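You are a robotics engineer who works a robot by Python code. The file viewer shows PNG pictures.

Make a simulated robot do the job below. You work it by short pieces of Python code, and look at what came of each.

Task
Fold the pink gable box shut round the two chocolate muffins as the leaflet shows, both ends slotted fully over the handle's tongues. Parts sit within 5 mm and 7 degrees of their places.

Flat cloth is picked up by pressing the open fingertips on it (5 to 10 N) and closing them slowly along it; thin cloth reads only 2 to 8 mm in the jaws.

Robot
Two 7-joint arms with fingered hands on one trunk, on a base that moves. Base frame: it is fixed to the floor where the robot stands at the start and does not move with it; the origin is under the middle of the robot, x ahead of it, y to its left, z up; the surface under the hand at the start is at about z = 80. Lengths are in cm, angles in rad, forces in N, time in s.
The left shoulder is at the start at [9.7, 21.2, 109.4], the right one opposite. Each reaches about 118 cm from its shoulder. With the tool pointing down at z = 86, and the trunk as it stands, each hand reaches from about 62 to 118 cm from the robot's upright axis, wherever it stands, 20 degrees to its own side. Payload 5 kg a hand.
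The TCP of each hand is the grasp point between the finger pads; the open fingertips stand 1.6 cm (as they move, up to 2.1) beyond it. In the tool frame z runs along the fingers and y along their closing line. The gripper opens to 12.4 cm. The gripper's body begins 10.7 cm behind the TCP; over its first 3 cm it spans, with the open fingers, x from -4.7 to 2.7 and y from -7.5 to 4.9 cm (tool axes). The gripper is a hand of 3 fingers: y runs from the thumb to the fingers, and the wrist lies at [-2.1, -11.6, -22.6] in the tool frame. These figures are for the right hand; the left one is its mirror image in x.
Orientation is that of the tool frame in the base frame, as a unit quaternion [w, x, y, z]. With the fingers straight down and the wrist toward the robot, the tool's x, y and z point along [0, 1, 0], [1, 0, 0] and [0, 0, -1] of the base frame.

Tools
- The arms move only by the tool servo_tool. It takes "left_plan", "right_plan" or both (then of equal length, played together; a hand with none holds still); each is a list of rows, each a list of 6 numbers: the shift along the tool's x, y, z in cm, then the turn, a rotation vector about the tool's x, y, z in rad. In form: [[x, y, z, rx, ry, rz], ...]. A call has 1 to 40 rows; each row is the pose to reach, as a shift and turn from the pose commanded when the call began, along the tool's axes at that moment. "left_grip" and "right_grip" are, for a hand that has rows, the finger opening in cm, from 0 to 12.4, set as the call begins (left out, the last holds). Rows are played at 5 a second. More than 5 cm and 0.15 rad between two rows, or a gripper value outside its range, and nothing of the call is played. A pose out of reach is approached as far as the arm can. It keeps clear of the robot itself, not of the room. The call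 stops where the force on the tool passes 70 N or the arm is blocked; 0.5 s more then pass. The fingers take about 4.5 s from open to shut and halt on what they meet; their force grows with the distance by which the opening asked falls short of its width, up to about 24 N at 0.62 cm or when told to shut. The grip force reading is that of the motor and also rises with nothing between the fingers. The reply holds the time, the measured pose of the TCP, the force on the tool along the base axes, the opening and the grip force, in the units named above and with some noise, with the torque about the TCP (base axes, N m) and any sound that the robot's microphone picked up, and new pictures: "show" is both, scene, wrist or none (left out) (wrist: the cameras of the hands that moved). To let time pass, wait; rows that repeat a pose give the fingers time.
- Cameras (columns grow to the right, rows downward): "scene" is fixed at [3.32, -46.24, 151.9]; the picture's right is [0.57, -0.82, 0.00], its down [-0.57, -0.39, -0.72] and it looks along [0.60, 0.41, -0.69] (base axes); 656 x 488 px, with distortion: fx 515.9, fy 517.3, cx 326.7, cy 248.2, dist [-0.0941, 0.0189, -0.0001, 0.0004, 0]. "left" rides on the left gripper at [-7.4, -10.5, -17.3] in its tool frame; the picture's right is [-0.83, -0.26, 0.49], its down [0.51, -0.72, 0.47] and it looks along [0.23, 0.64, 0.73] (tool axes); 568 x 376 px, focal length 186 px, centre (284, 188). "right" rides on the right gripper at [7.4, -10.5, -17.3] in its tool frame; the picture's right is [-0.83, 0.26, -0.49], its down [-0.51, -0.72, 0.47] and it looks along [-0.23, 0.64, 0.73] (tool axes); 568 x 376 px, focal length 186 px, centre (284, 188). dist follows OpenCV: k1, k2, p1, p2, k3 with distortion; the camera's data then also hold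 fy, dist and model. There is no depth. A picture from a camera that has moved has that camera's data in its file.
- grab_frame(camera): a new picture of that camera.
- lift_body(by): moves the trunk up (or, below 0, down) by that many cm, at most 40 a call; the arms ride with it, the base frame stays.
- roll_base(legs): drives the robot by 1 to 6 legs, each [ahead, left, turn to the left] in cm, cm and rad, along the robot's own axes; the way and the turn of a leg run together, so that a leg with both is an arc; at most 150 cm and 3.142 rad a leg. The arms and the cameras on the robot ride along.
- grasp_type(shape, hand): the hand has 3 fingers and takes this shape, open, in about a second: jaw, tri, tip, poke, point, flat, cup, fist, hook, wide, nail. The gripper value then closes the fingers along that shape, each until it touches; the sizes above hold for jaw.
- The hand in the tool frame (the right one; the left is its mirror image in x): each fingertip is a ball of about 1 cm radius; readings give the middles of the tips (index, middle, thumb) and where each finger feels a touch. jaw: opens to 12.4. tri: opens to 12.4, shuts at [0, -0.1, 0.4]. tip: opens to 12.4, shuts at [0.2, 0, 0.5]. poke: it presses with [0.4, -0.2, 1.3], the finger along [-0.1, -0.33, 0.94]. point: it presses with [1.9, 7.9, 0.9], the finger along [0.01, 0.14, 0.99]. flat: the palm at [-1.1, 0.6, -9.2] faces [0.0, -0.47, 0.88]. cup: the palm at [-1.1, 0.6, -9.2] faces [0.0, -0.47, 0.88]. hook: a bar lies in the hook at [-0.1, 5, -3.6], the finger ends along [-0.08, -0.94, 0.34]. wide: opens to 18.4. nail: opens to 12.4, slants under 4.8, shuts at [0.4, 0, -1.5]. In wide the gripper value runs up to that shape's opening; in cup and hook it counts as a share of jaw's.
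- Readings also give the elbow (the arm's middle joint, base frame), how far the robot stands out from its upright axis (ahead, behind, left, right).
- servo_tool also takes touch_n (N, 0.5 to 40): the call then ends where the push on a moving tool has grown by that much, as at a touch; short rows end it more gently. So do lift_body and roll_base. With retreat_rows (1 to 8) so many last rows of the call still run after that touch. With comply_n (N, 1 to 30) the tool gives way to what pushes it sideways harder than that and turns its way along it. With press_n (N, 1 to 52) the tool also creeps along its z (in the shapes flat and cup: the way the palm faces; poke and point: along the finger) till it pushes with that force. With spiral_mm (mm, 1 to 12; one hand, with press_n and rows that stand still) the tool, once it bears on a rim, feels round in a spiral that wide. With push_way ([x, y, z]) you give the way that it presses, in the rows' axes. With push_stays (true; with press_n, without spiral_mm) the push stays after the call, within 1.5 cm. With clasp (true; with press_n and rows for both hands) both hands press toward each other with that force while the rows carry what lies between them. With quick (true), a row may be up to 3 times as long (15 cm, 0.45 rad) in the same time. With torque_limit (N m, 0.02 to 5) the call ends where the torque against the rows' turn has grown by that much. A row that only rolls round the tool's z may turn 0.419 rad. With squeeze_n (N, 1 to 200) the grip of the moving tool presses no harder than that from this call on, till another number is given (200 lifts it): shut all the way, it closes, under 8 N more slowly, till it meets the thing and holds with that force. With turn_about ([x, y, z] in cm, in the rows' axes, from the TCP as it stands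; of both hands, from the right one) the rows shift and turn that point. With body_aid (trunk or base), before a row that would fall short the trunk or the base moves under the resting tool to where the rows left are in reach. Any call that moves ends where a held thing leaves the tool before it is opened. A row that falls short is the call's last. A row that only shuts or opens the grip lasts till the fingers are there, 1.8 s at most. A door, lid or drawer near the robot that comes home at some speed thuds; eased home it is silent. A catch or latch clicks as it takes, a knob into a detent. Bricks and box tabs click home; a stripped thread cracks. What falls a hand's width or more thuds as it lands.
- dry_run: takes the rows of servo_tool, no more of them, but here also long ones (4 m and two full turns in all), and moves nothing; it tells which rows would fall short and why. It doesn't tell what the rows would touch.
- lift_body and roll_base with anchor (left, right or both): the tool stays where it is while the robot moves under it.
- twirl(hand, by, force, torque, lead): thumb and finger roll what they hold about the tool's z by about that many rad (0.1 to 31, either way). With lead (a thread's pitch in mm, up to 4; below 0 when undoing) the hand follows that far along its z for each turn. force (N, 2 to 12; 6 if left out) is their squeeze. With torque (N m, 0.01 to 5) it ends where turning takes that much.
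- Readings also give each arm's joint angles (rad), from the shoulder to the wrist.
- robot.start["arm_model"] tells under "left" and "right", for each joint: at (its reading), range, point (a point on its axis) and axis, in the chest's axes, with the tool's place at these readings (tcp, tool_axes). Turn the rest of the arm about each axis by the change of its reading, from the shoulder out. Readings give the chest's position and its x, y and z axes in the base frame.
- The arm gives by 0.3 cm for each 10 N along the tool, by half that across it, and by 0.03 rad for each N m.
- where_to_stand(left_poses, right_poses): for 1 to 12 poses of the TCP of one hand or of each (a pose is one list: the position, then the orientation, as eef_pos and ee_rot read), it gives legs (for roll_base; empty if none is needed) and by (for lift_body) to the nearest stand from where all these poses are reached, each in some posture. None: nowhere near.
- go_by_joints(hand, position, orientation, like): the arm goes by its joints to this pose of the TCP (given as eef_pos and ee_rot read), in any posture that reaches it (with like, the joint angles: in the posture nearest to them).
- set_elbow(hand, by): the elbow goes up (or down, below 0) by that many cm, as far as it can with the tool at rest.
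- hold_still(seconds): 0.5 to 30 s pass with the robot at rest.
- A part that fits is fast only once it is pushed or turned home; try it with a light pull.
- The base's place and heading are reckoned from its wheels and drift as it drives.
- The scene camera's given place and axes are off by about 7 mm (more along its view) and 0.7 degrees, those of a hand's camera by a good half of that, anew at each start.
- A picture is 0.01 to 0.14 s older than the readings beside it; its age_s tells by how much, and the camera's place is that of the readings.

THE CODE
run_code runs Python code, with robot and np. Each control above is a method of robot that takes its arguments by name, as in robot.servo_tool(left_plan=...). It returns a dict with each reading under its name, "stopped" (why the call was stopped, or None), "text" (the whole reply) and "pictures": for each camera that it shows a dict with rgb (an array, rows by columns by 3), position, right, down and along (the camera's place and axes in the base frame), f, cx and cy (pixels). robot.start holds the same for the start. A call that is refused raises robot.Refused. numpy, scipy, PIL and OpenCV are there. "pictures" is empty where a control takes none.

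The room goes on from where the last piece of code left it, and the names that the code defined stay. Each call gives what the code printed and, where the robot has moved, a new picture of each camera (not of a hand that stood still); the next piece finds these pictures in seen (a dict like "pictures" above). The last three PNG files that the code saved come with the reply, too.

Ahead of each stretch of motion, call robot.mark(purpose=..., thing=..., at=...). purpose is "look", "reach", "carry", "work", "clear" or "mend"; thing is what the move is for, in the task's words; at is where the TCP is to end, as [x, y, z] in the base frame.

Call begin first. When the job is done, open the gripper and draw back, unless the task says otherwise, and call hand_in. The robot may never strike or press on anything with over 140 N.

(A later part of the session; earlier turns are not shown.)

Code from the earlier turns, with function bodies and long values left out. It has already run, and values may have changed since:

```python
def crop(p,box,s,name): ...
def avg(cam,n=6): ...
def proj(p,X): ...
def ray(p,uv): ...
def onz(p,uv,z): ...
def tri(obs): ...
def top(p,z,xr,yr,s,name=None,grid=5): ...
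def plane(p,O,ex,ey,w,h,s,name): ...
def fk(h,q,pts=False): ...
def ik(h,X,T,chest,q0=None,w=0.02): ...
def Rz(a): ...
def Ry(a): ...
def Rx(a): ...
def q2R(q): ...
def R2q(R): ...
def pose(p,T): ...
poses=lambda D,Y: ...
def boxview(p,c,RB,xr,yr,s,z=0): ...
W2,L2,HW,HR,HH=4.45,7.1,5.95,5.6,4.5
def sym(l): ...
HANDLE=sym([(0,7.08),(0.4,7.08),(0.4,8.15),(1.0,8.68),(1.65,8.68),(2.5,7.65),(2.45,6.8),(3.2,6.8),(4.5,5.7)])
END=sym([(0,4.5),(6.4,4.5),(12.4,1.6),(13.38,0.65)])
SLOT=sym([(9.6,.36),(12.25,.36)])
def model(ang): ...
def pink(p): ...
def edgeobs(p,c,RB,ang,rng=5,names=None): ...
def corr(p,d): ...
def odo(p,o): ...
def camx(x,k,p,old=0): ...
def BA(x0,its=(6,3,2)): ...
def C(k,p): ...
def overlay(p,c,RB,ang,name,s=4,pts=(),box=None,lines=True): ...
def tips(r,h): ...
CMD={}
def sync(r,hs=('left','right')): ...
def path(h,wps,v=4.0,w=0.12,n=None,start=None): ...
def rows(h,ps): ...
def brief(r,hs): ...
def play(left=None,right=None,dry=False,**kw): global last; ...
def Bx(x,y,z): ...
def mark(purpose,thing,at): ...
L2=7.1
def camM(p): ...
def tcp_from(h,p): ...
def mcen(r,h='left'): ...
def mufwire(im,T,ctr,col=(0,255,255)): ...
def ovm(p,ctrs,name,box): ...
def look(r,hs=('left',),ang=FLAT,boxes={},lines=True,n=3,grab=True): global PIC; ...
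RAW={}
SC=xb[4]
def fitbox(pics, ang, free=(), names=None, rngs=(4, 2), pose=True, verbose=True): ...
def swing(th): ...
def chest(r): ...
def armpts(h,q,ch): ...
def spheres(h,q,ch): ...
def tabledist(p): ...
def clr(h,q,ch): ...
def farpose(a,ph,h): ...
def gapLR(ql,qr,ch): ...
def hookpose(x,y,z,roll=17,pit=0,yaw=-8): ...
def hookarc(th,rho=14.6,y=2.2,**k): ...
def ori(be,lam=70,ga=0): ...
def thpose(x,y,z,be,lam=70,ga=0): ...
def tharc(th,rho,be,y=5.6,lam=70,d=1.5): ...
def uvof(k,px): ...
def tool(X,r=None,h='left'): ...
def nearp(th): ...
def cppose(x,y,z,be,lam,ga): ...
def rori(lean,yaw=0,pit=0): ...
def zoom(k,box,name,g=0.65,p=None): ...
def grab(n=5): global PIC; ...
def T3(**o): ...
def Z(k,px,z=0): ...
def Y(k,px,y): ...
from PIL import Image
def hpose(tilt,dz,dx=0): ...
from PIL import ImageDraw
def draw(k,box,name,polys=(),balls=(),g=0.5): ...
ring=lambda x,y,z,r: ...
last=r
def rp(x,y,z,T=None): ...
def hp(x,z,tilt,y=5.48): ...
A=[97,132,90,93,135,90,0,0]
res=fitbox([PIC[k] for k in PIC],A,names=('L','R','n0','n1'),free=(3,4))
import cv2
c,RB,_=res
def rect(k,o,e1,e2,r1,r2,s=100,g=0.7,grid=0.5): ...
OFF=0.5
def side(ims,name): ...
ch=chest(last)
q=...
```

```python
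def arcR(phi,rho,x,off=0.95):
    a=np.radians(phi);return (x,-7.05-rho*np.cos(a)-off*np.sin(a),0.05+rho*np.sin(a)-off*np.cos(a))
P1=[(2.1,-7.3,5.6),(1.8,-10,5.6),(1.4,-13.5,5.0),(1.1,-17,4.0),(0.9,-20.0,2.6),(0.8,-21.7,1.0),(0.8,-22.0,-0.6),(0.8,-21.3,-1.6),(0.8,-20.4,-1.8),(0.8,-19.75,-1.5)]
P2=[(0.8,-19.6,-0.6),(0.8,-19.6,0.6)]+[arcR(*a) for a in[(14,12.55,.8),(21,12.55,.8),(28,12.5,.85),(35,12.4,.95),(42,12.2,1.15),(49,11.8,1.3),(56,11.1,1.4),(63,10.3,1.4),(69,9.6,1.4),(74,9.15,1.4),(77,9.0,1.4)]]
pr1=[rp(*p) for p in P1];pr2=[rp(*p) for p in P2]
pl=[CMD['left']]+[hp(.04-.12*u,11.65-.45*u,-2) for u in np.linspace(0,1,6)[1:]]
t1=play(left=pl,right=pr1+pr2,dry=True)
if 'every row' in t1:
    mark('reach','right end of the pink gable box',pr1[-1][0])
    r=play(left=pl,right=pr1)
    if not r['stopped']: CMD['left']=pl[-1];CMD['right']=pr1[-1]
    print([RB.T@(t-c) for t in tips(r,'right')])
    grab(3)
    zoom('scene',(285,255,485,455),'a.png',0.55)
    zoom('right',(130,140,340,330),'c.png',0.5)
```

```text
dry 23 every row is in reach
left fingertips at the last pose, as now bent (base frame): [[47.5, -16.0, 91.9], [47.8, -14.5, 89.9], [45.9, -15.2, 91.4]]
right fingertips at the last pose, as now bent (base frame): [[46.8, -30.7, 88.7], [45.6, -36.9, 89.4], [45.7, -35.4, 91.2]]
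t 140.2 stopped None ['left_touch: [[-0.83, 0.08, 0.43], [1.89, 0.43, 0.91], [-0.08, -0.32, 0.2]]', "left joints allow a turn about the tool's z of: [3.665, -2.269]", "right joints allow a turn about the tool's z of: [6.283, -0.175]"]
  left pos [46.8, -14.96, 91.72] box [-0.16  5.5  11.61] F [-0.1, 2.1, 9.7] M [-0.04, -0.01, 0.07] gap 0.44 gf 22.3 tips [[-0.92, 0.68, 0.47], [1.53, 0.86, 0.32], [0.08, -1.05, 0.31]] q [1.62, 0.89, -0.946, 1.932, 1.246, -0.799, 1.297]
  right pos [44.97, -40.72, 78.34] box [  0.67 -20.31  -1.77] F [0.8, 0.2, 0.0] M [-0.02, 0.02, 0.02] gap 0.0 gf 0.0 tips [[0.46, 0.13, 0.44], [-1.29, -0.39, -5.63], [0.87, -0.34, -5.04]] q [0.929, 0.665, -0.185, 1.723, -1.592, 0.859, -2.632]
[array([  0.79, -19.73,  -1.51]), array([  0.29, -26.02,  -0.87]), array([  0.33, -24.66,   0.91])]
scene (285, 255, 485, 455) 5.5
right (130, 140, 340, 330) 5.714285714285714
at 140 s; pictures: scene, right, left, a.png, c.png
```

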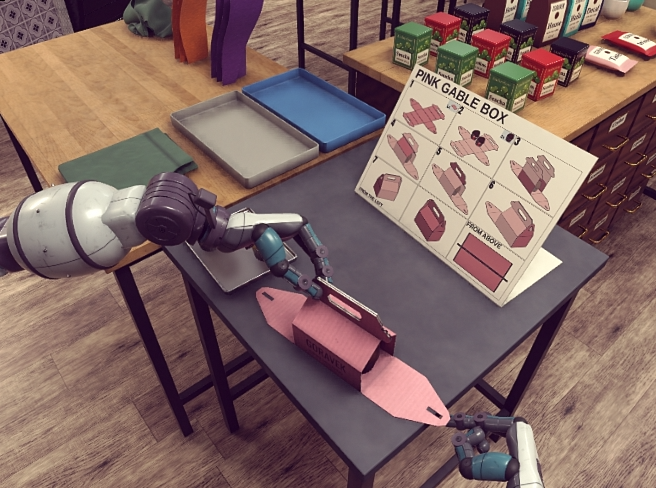

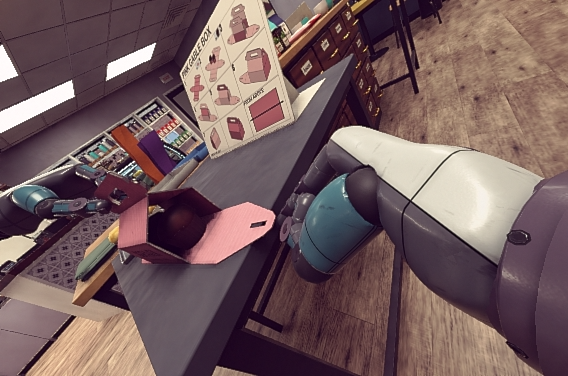

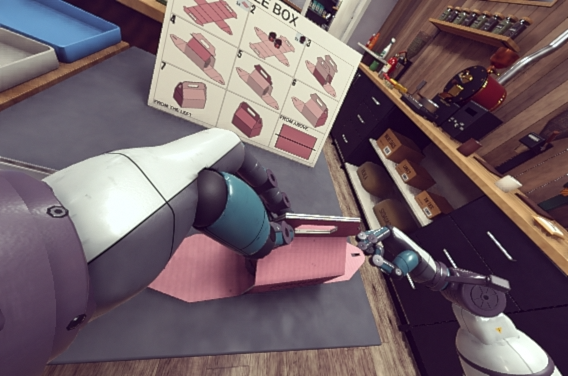

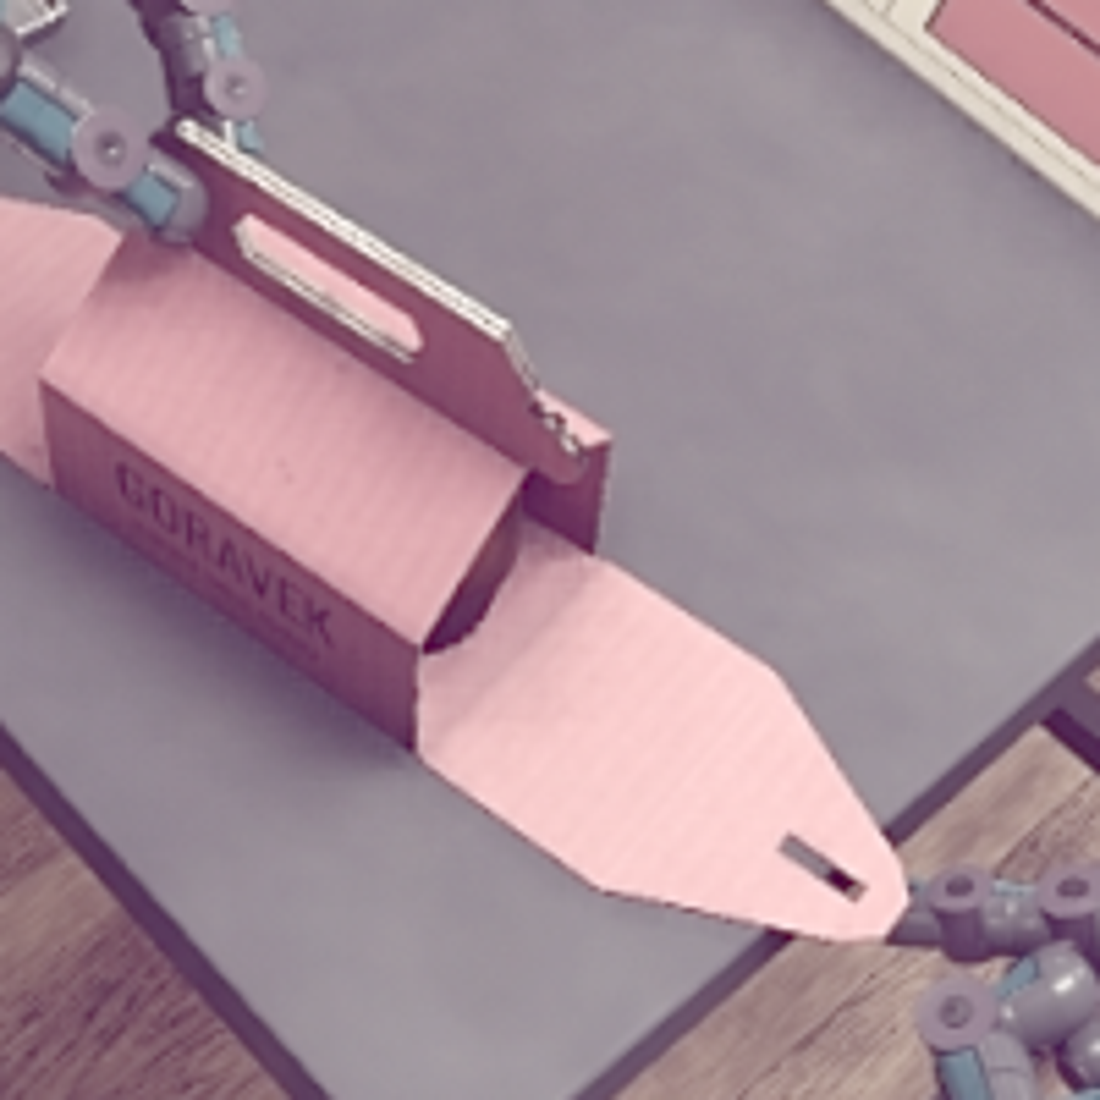

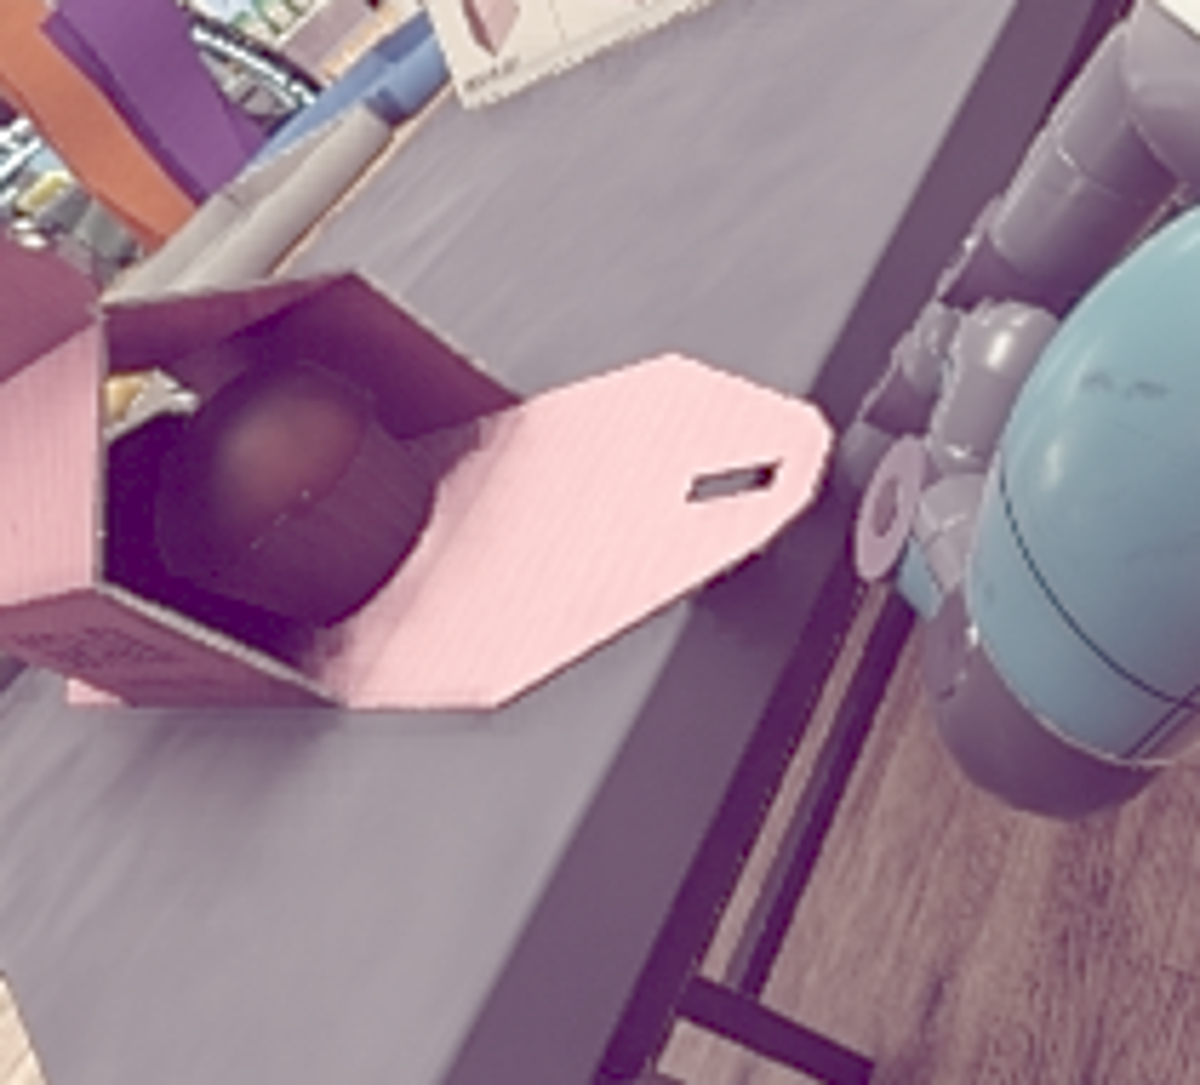

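```python
grab(8)
A=[90,141,90,88,143,90,0,0]
res=fitbox([PIC[k] for k in PIC],A,names=('L','R','n0','n1'),free=(3,4))
c,RB,A=res
print('far crease R',T3(scene=(610,438),right=(352,273)))
print('near crease R',T3(scene=(419,646),right=(95,585)))
print('ridge R',T3(scene=(524,470),right=(100,318)))
print('far base',T3(scene=(596,555),right=(526,402)))
print('near base',T3(scene=(415,755),right=(345,706)))
side([rect(k,(0,0,0.08),(0,-1,0),(1,0,0),(15,21),(-3,3),100) for k in('scene','right')],'a.png')
side([rect(k,(-0.35,0,0),(0,-1,0),(0,0,1),(4.5,10),(8.5,15.2),80) for k in('right','scene','left')],'b.png')
zoom('right',(90,160,200,270),'c.png',0.7)
```

```text
fit [ 46.38 -20.44  80.11] -6.04 [ 90.   141.    90.    85.98 141.18  90.     0.     0.  ] n [77, 44, 40] inl 128
far crease R (array([ 4.13, -6.95,  6.1 ]), [array([ 0.3, -0.2]), array([-0.1,  0.3])])
near crease R (array([-4.71, -7.02,  6.1 ]), [array([ 0.6, -0.7]), array([-0.3,  1.2])])
ridge R (array([-0.35, -6.99,  9.43]), [array([ 0.7, -0.6]), array([-0.4,  1.2])])
far base (array([ 4.23, -7.08,  0.35]), [array([ 0.4, -0.3]), array([-0.1,  0.5])])
near base (array([-4.47, -7.05,  0.23]), [array([ 0.5, -0.7]), array([-0.2,  1. ])])
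right (90, 160, 200, 270) 10.0
at 140 s; pictures: a.png, b.png, c.png
```

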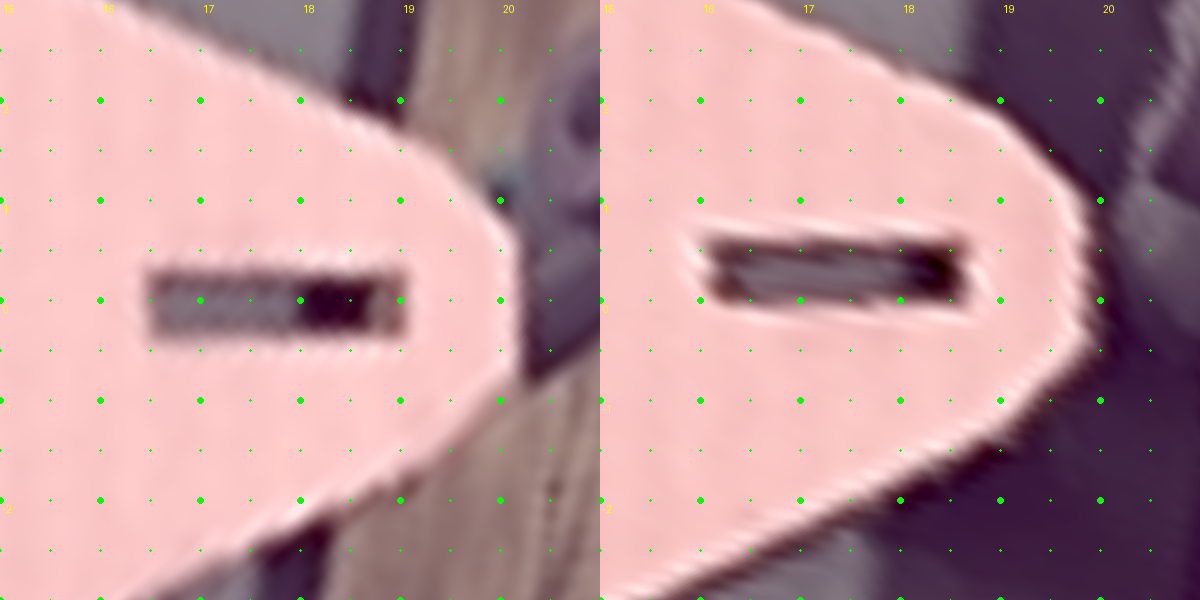

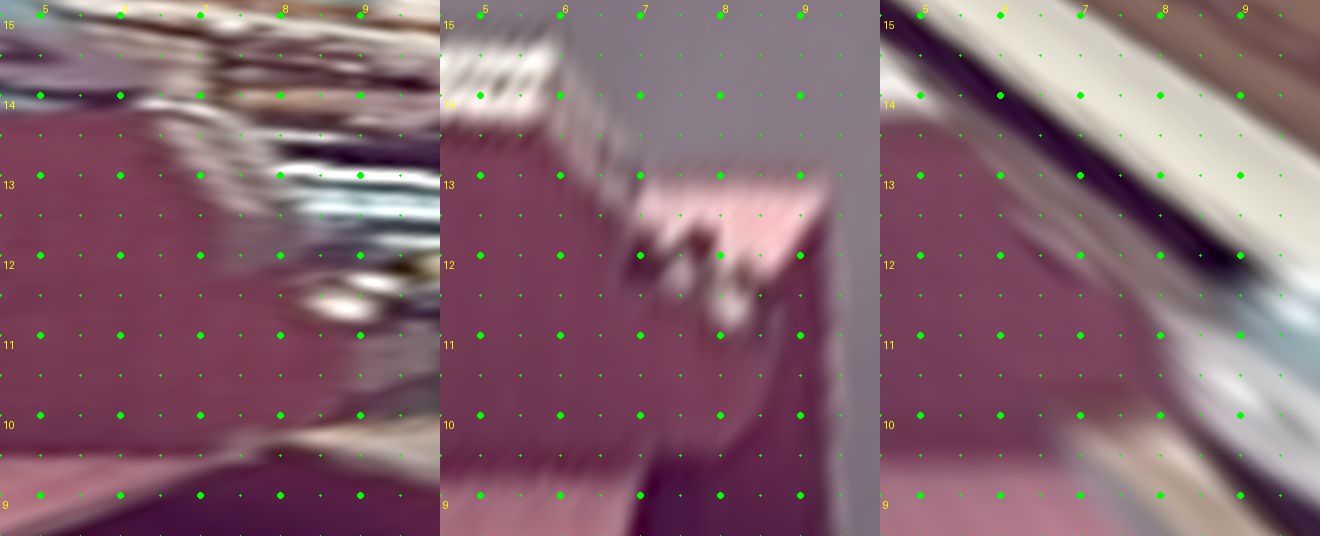

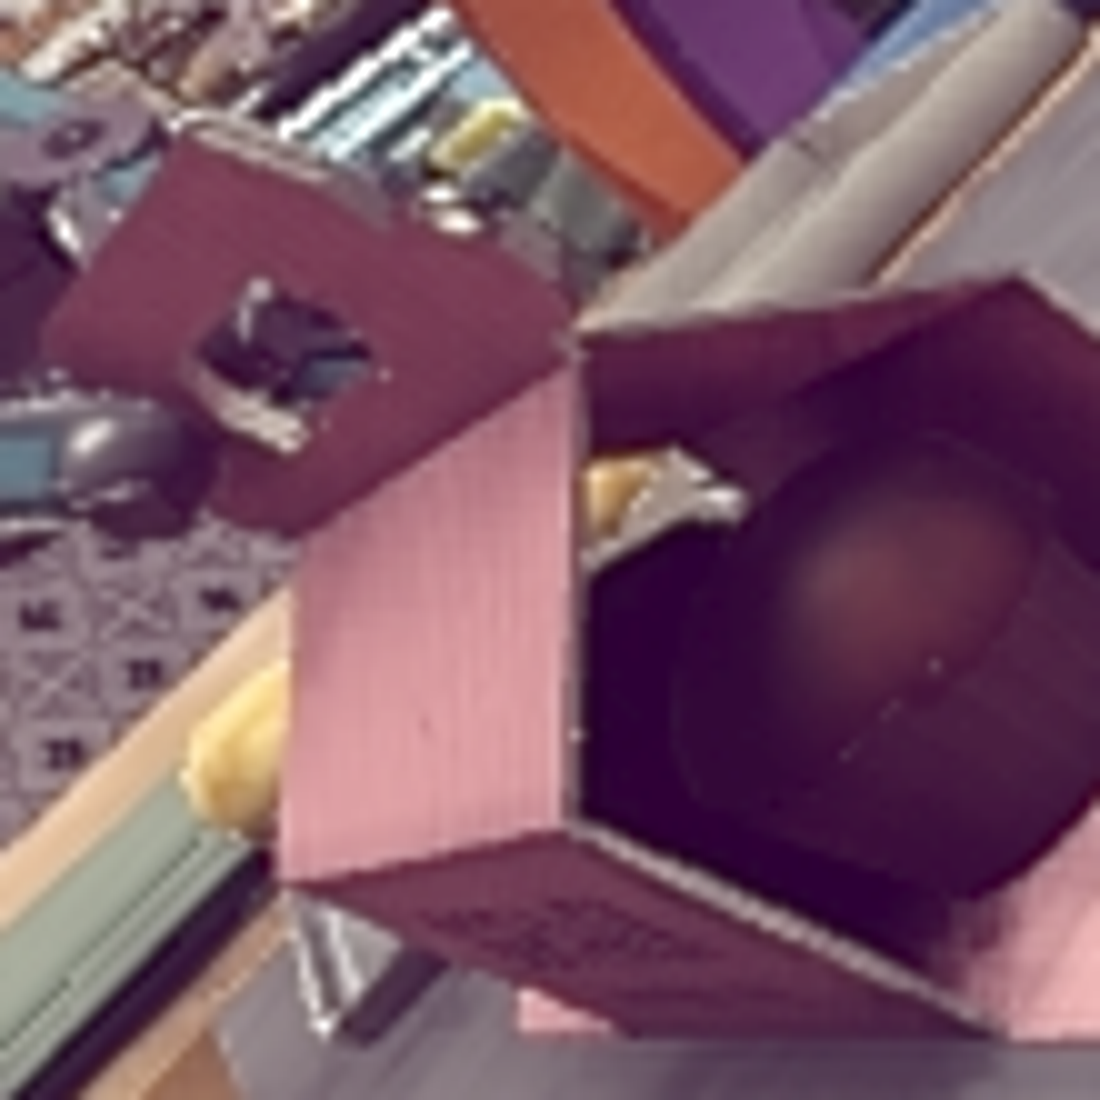

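```python
pr2=[rp(*p) for p in P2]
pl=[hp(-.08+.1*u,11.2+.1*u,-2) for u in np.linspace(0,1,5)[1:]]
mark('work','right end of the pink gable box',pr2[-1][0])
r=play(left=pl,right=pr2)
if not r['stopped']: CMD['left']=pl[-1];CMD['right']=pr2[-1]
print([RB.T@(t-c) for t in tips(r,'right')])
grab(8)
zoom('scene',(330,280,440,400),'a.png',0.6)
zoom('left',(310,190,400,270),'b.png',0.7)
zoom('right',(190,170,310,290),'c.png',0.6)
```

```text
t 143.1 stopped None ['left_touch: [[-0.9, 0.03, 0.42], [1.92, 0.39, 1.01], [-0.05, -0.25, 0.15]]', 'right_touch: [[0.86, 0.54, 1.45], -, -]', "left joints allow a turn about the tool's z of: [3.665, -2.269]", "right joints allow a turn about the tool's z of: [6.283, -0.349]"]
  left pos [47.14, -15.02, 91.86] box [ 0.19  5.47 11.75] F [0.3, 0.9, 8.2] M [-0.03, 0.01, 0.05] gap 0.44 gf 22.2 tips [[-0.92, 0.68, 0.47], [1.53, 0.86, 0.32], [0.08, -1.05, 0.31]] q [1.62, 0.887, -0.946, 1.925, 1.257, -0.796, 1.285]
  right pos [46.59, -31.27, 88.49] box [  1.35 -10.75   8.38] F [-0.8, 0.1, -0.7] M [0.0, -0.01, -0.02] gap 0.0 gf 0.1 tips [[0.46, 0.13, 0.44], [-1.29, -0.39, -5.63], [0.87, -0.51, -5.04]] q [1.096, 0.621, -0.304, 1.869, -1.848, 0.887, -2.258]
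[array([  1.48, -10.17,   8.64]), array([  0.99, -16.46,   9.28]), array([  0.86, -15.1 ,  11.06])]
scene (330, 280, 440, 400) 9.166666666666666
left (310, 190, 400, 270) 13.333333333333334
right (190, 170, 310, 290) 9.166666666666666
at 143 s; pictures: scene, right, a.png, b.png, c.png
```

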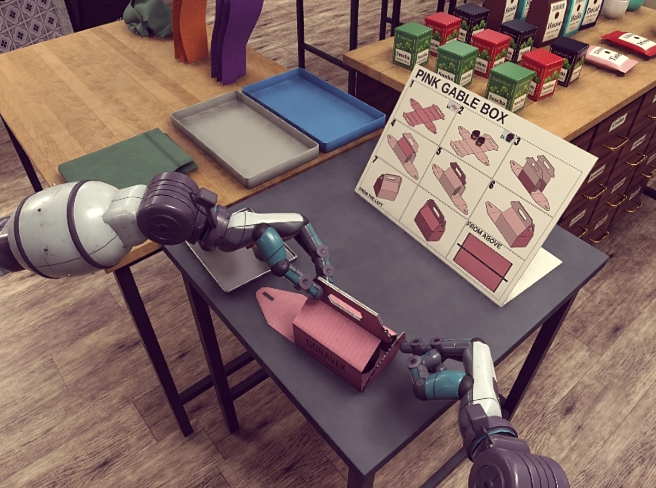

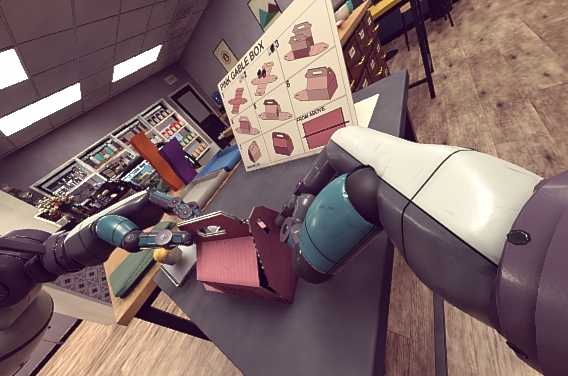

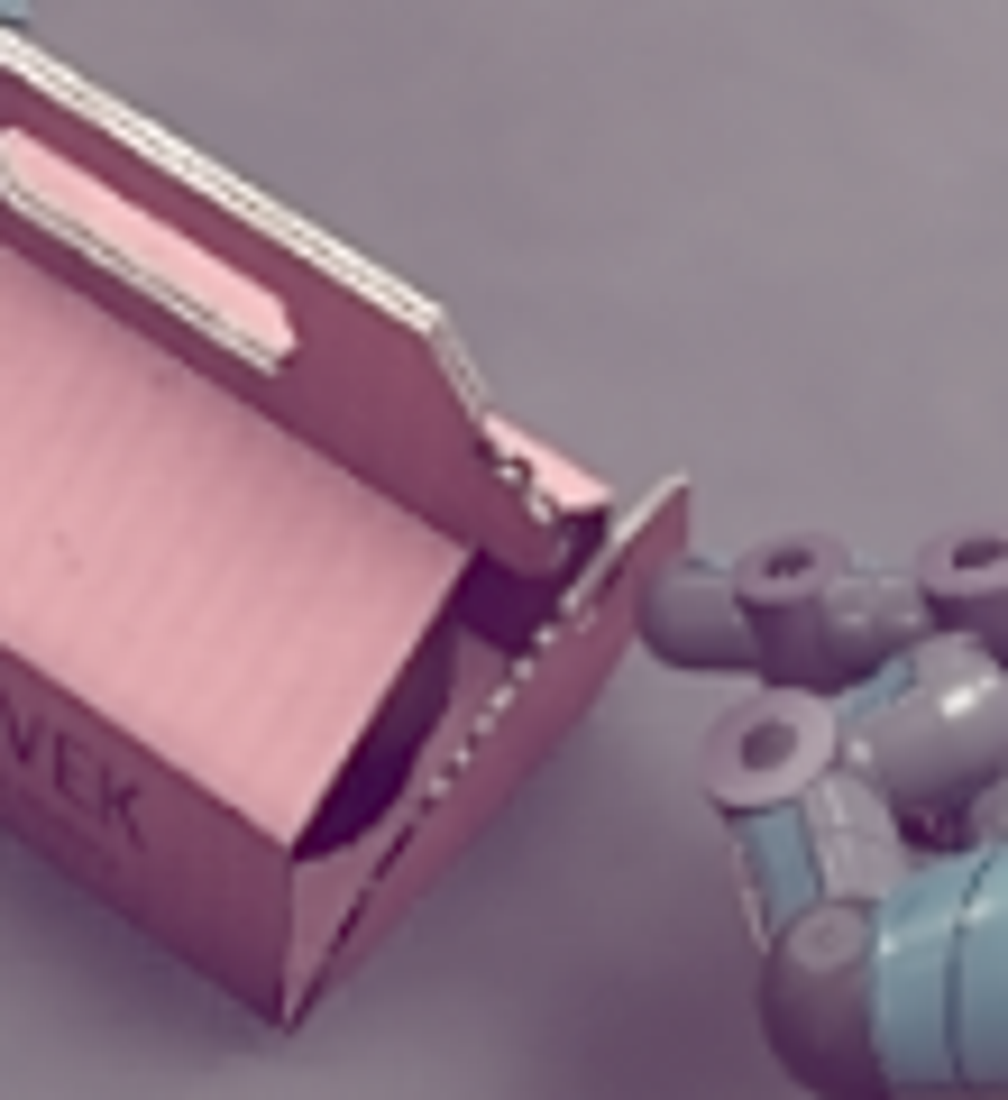

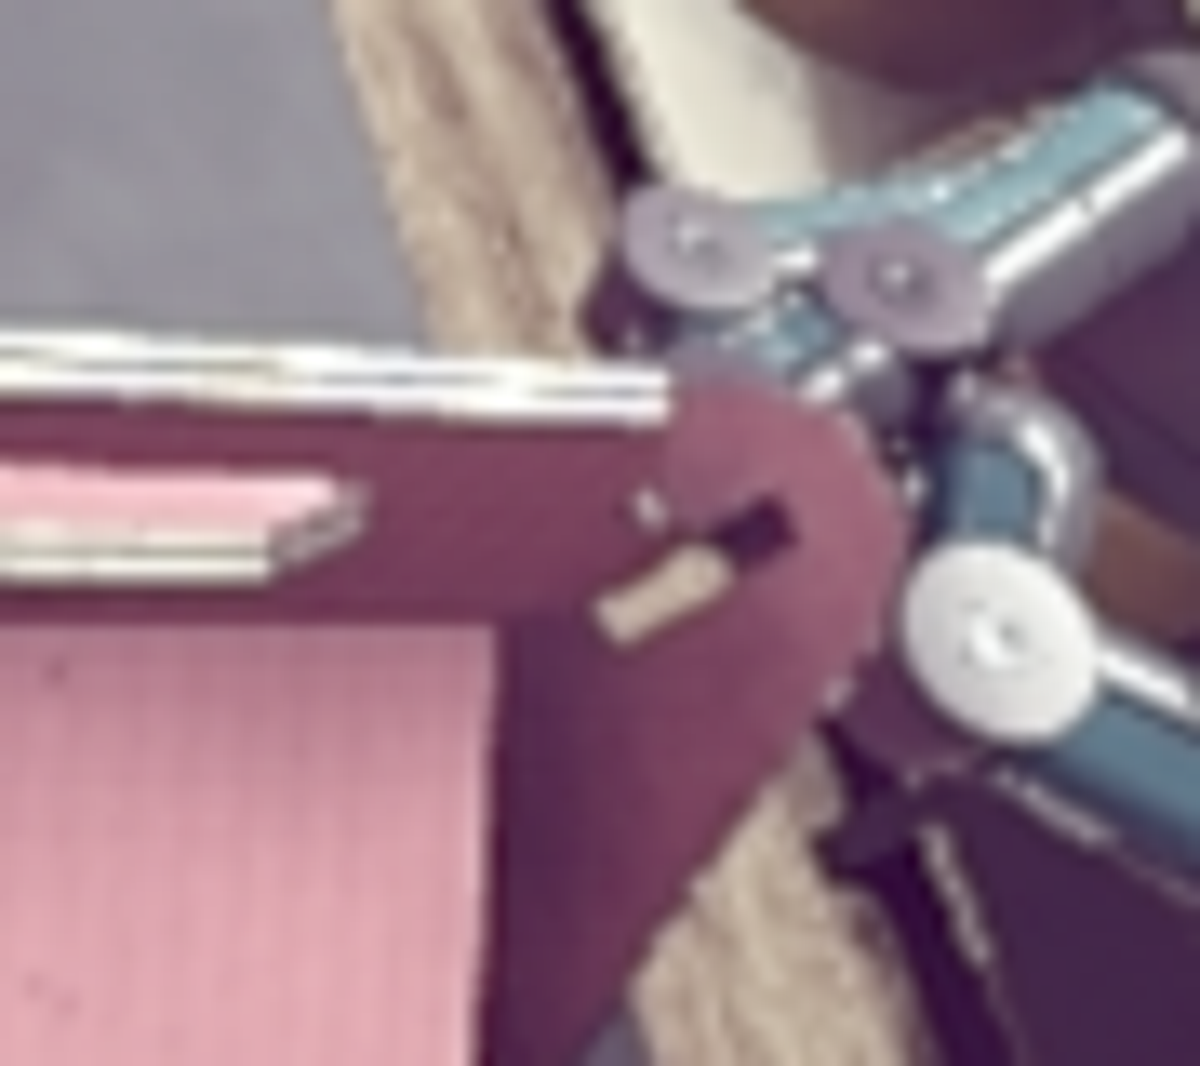

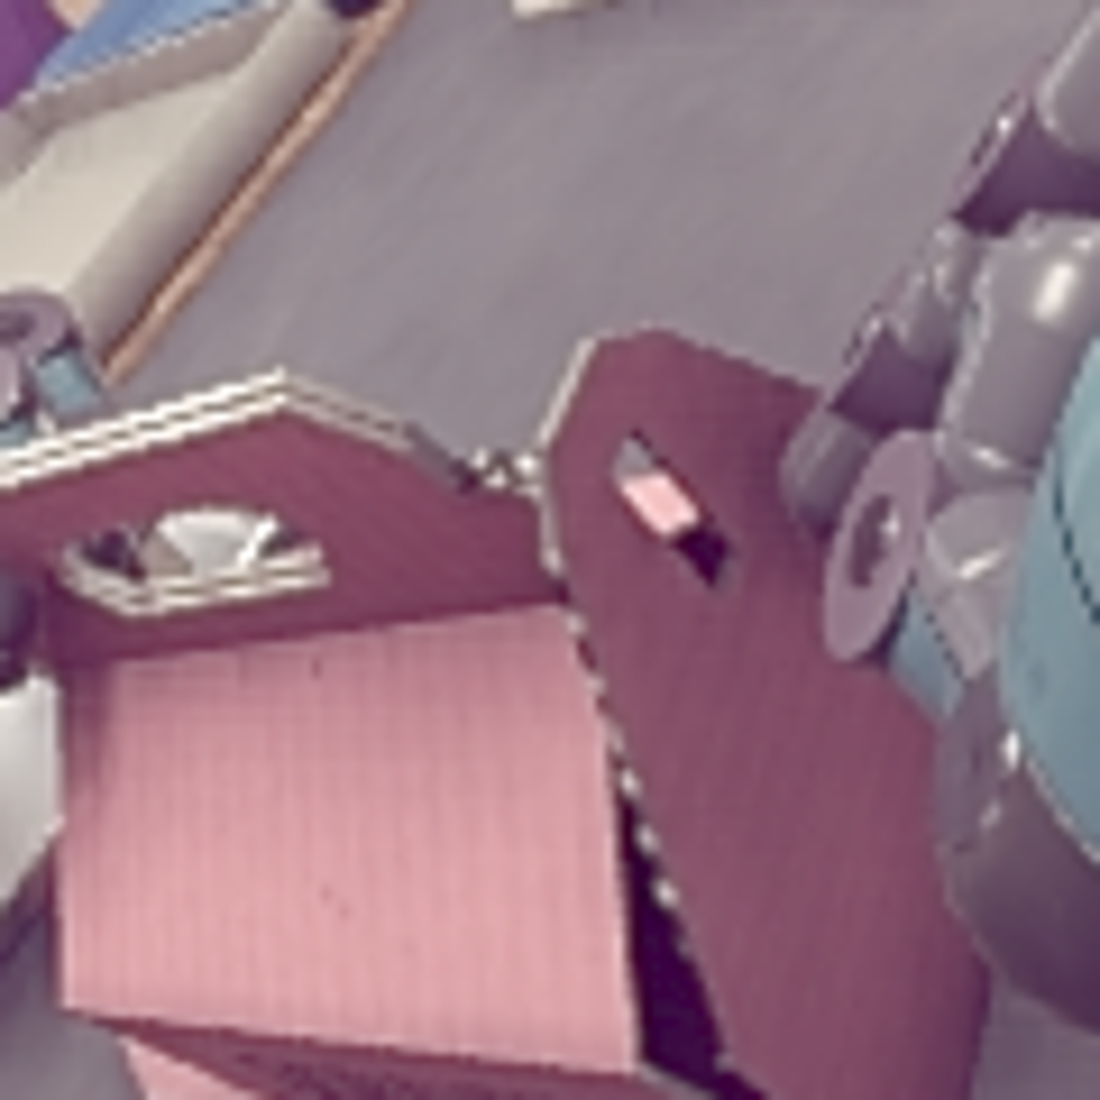

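```python
print('slot top',T3(left=(783,513),right=(625,445)))
print('slot bot',T3(left=(607,628),right=(728,575)))
print('end tip',T3(scene=(665,492),left=(895,545),right=(618,337)))
print('handle top R',T3(scene=(440,318),left=(668,394),right=(285,385)))
print('ridge near',T3(scene=(470,550),left=(497,625)))
print('hole bottom R',T3(scene=(278,365),left=(272,553),right=(327,567)))
print('near crease R',T3(scene=(290,850),right=(640,1075)))
print('tongue notch',T3(scene=(487,445),right=(468,475)))
print('tcp',[RB.T@(tcp_from(h,RAW[h])[0]-c) if isinstance(tcp_from(h,RAW[h]),tuple) else RB.T@(tcp_from(h,RAW[h])-c) for h in('left','right')])
res=fitbox([PIC[k] for k in PIC],[90,141,90,88,141,90,0,78],names=('L','R','n0','n1'),free=(3,4,7))
```

```text
slot top (array([-0.06, -9.43, 11.58]), [array([ 0. , -0.3]), array([0. , 0.4])])
slot bot (array([-0.21, -8.94,  9.11]), [array([ 0. , -0.6]), array([-0. ,  0.9])])
end tip (array([ -0.06, -10.11,  12.64]), [array([-0.7,  3.1]), array([ 0., -6.]), array([-1.6,  4.9])])
handle top R (array([ 0.08, -5.6 , 13.71]), [array([-0.8,  0.2]), array([ 0.4, -0.5]), array([ 0.7, -0.2])])
ridge near (array([-0.29, -6.98,  9.26]), [array([-0.2,  0.2]), array([ 0. , -0.3])])
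hole bottom R (array([-0.18, -2.79, 10.61]), [array([-0.8, -0.5]), array([0.6, 0. ]), array([ 1. , -0.1])])
near crease R (array([-4.85, -7.13,  6.25]), [array([ 0.1, -0.4]), array([0.1, 0.7])])
tongue notch (array([-0.1 , -6.93, 11.79]), [array([-0.2,  0.2]), array([ 0. , -0.4])])
tcp [array([-0.04,  5.46, 11.67]), array([  1.25, -10.65,   8.18])]
fit [ 46.37 -20.45  80.11] -5.98 [ 90.   141.    90.    86.28 143.01  90.     0.    79.19] n [37, 38, 20] inl 77
at 143 s; pictures: none, as the robot has not moved
```

```python
pr=[rp(1.4,y,z) for y,z in [(-9.6,8.7),(-9.25,8.77),(-8.95,8.82),(-8.7,8.85),(-8.45,8.88),(-8.25,8.9),(-8.05,8.9),(-7.9,8.9)]]
pl=[hp(.02,11.24,-2),hp(.02,11.18,-2)]
mark('work','right end of the pink gable box',pr[-1][0])
r=play(left=pl,right=pr,touch_n=8)
CMD['left']=pl[-1]
if not r['stopped']: CMD['right']=pr[-1]
print([RB.T@(t-c) for t in tips(r,'right')])
grab(8)
zoom('scene',(330,280,440,400),'a.png',0.6)
zoom('left',(310,190,400,270),'b.png',0.7)
zoom('right',(190,170,310,290),'c.png',0.6)
```

```text
resync left [-0.06  0.04  0.55]
t 145.2 stopped None ['left_touch: [[-0.93, 0.13, 0.33], [1.86, 0.35, 0.98], [-0.07, -0.33, 0.25]]', 'right_touch: [[0.83, 0.58, 1.53], -, -]', "left joints allow a turn about the tool's z of: [3.665, -2.269]", "right joints allow a turn about the tool's z of: [6.283, -0.349]"]
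  left pos [46.97, -14.95, 91.84] box [ 0.01  5.52 11.73] F [0.5, 2.1, 9.1] M [-0.04, 0.03, 0.07] gap 0.45 gf 22.0 tips [[-0.92, 0.68, 0.47], [1.53, 0.86, 0.32], [0.08, -1.05, 0.31]] q [1.618, 0.887, -0.946, 1.923, 1.257, -0.794, 1.281]
  right pos [46.82, -29.23, 88.7] box [ 1.37 -8.7   8.59] F [-1.7, -5.0, 0.7] M [0.01, 0.01, 0.04] gap 0.0 gf 0.1 tips [[0.38, 0.28, 0.37], [-1.29, -0.39, -5.63], [0.9, -0.33, -5.02]] q [1.11, 0.602, -0.326, 1.88, -1.894, 0.885, -2.218]
[array([ 1.64, -8.21,  8.81]), array([  0.99, -14.4 ,   9.47]), array([  1.04, -13.03,  11.28])]
scene (330, 280, 440, 400) 9.166666666666666
left (310, 190, 400, 270) 13.333333333333334
right (190, 170, 310, 290) 9.166666666666666
at 145 s; pictures: scene, right, a.png, b.png, c.png
```

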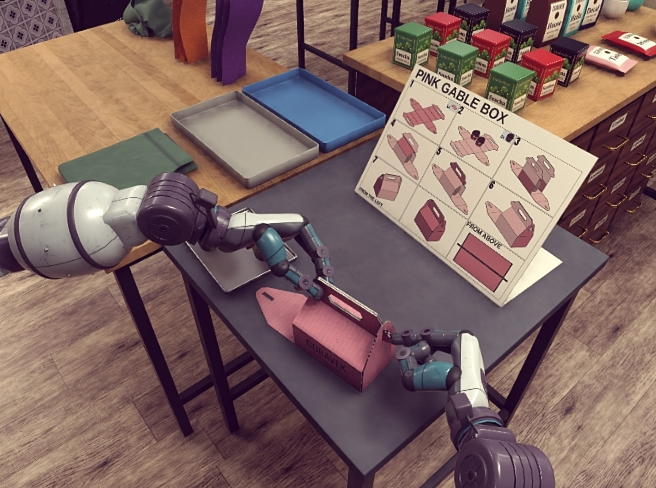

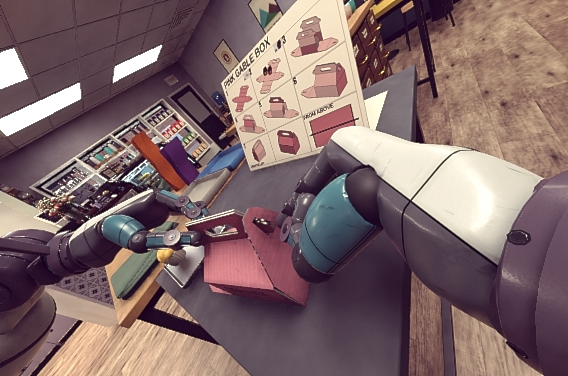

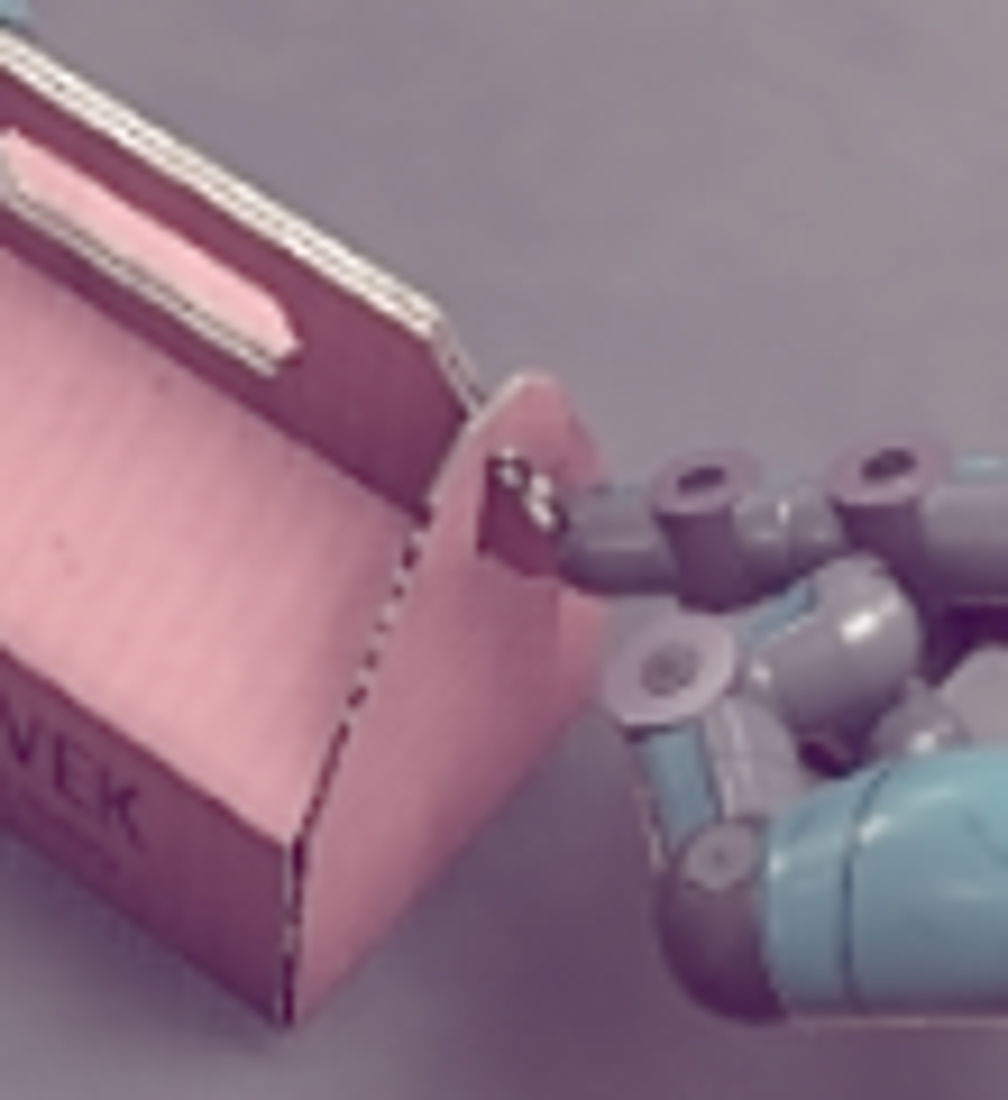

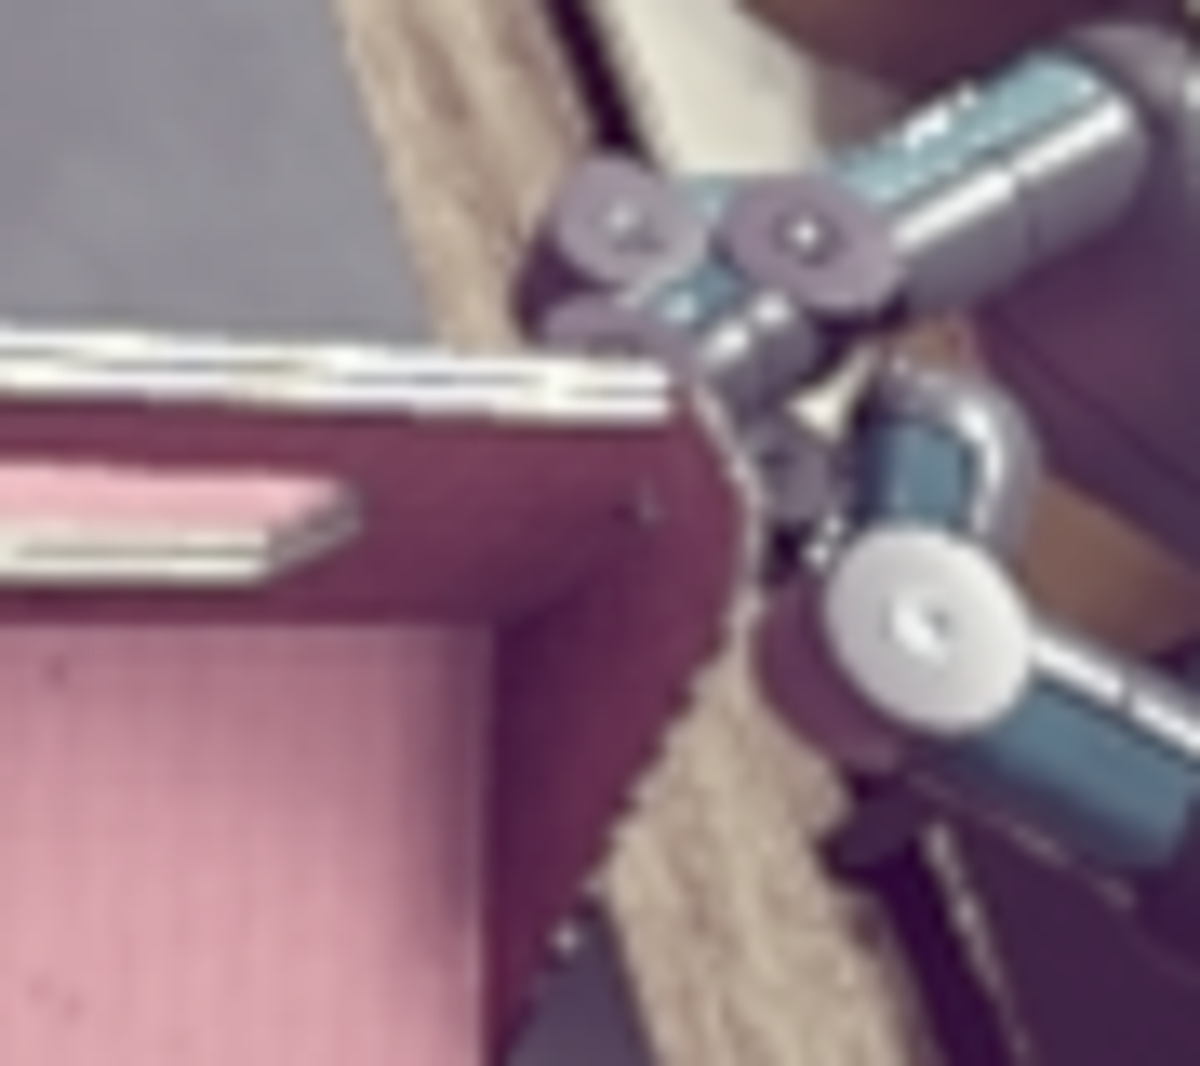

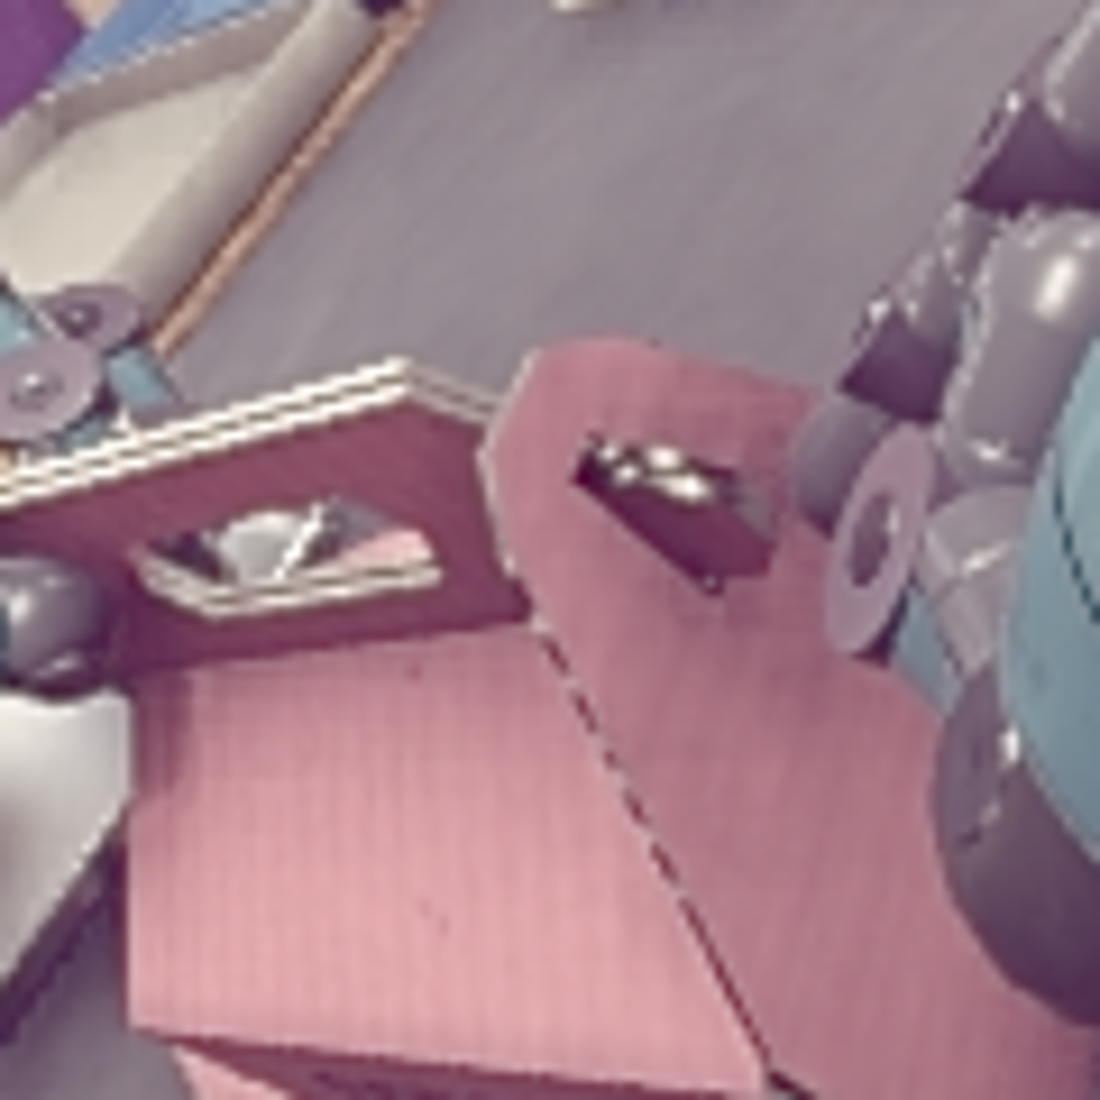

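```python
print([l for l in last['text'].split('\n') if 'sound' in l or 'click' in l or 'hear' in l])
pl=[hp(.02,z,-2) for z in(11.4,11.62,11.8,11.85)]
pr=[CMD['right']]*3+[rp(1.4,y,z) for y,z in [(-8.4,8.9),(-9.2,9.1),(-10.3,9.8)]]
mark('clear','right end of the pink gable box',pr[-1][0])
r=play(left=pl,right=pr)
if not r['stopped']: CMD['left']=pl[-1];CMD['right']=pr[-1]
grab(8)
zoom('scene',(330,280,440,400),'a.png',0.6)
zoom('left',(310,190,400,270),'b.png',0.7)
zoom('right',(190,170,310,290),'c.png',0.6)
```

```text
[]
t 147.6 stopped None ['left_touch: [[-0.89, 0.12, 0.4], [1.72, 0.25, 0.56], [-0.07, -0.34, 0.23]]', "left joints allow a turn about the tool's z of: [3.665, -2.269]", "right joints allow a turn about the tool's z of: [6.283, -0.349]"]
  left pos [46.88, -15.04, 92.03] box [-0.07  5.42 11.92] F [1.1, 1.2, 2.8] M [0.01, 0.02, 0.07] gap 0.45 gf 22.4 tips [[-0.92, 0.68, 0.47], [1.53, 0.86, 0.32], [0.01, -1.15, 0.16]] q [1.625, 0.885, -0.944, 1.927, 1.26, -0.805, 1.286]
  right pos [46.59, -31.48, 89.76] box [  1.37 -10.96   9.65] F [0.0, -0.4, 0.3] M [0.0, 0.0, -0.02] gap 0.0 gf 0.1 tips [[0.45, 0.14, 0.4], [-1.29, -0.39, -5.63], [0.9, -0.33, -5.02]] q [1.108, 0.627, -0.291, 1.881, -1.847, 0.906, -2.239]
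scene (330, 280, 440, 400) 9.166666666666666
left (310, 190, 400, 270) 13.333333333333334
right (190, 170, 310, 290) 9.166666666666666
at 148 s; pictures: scene, right, left, a.png, b.png, c.png
```

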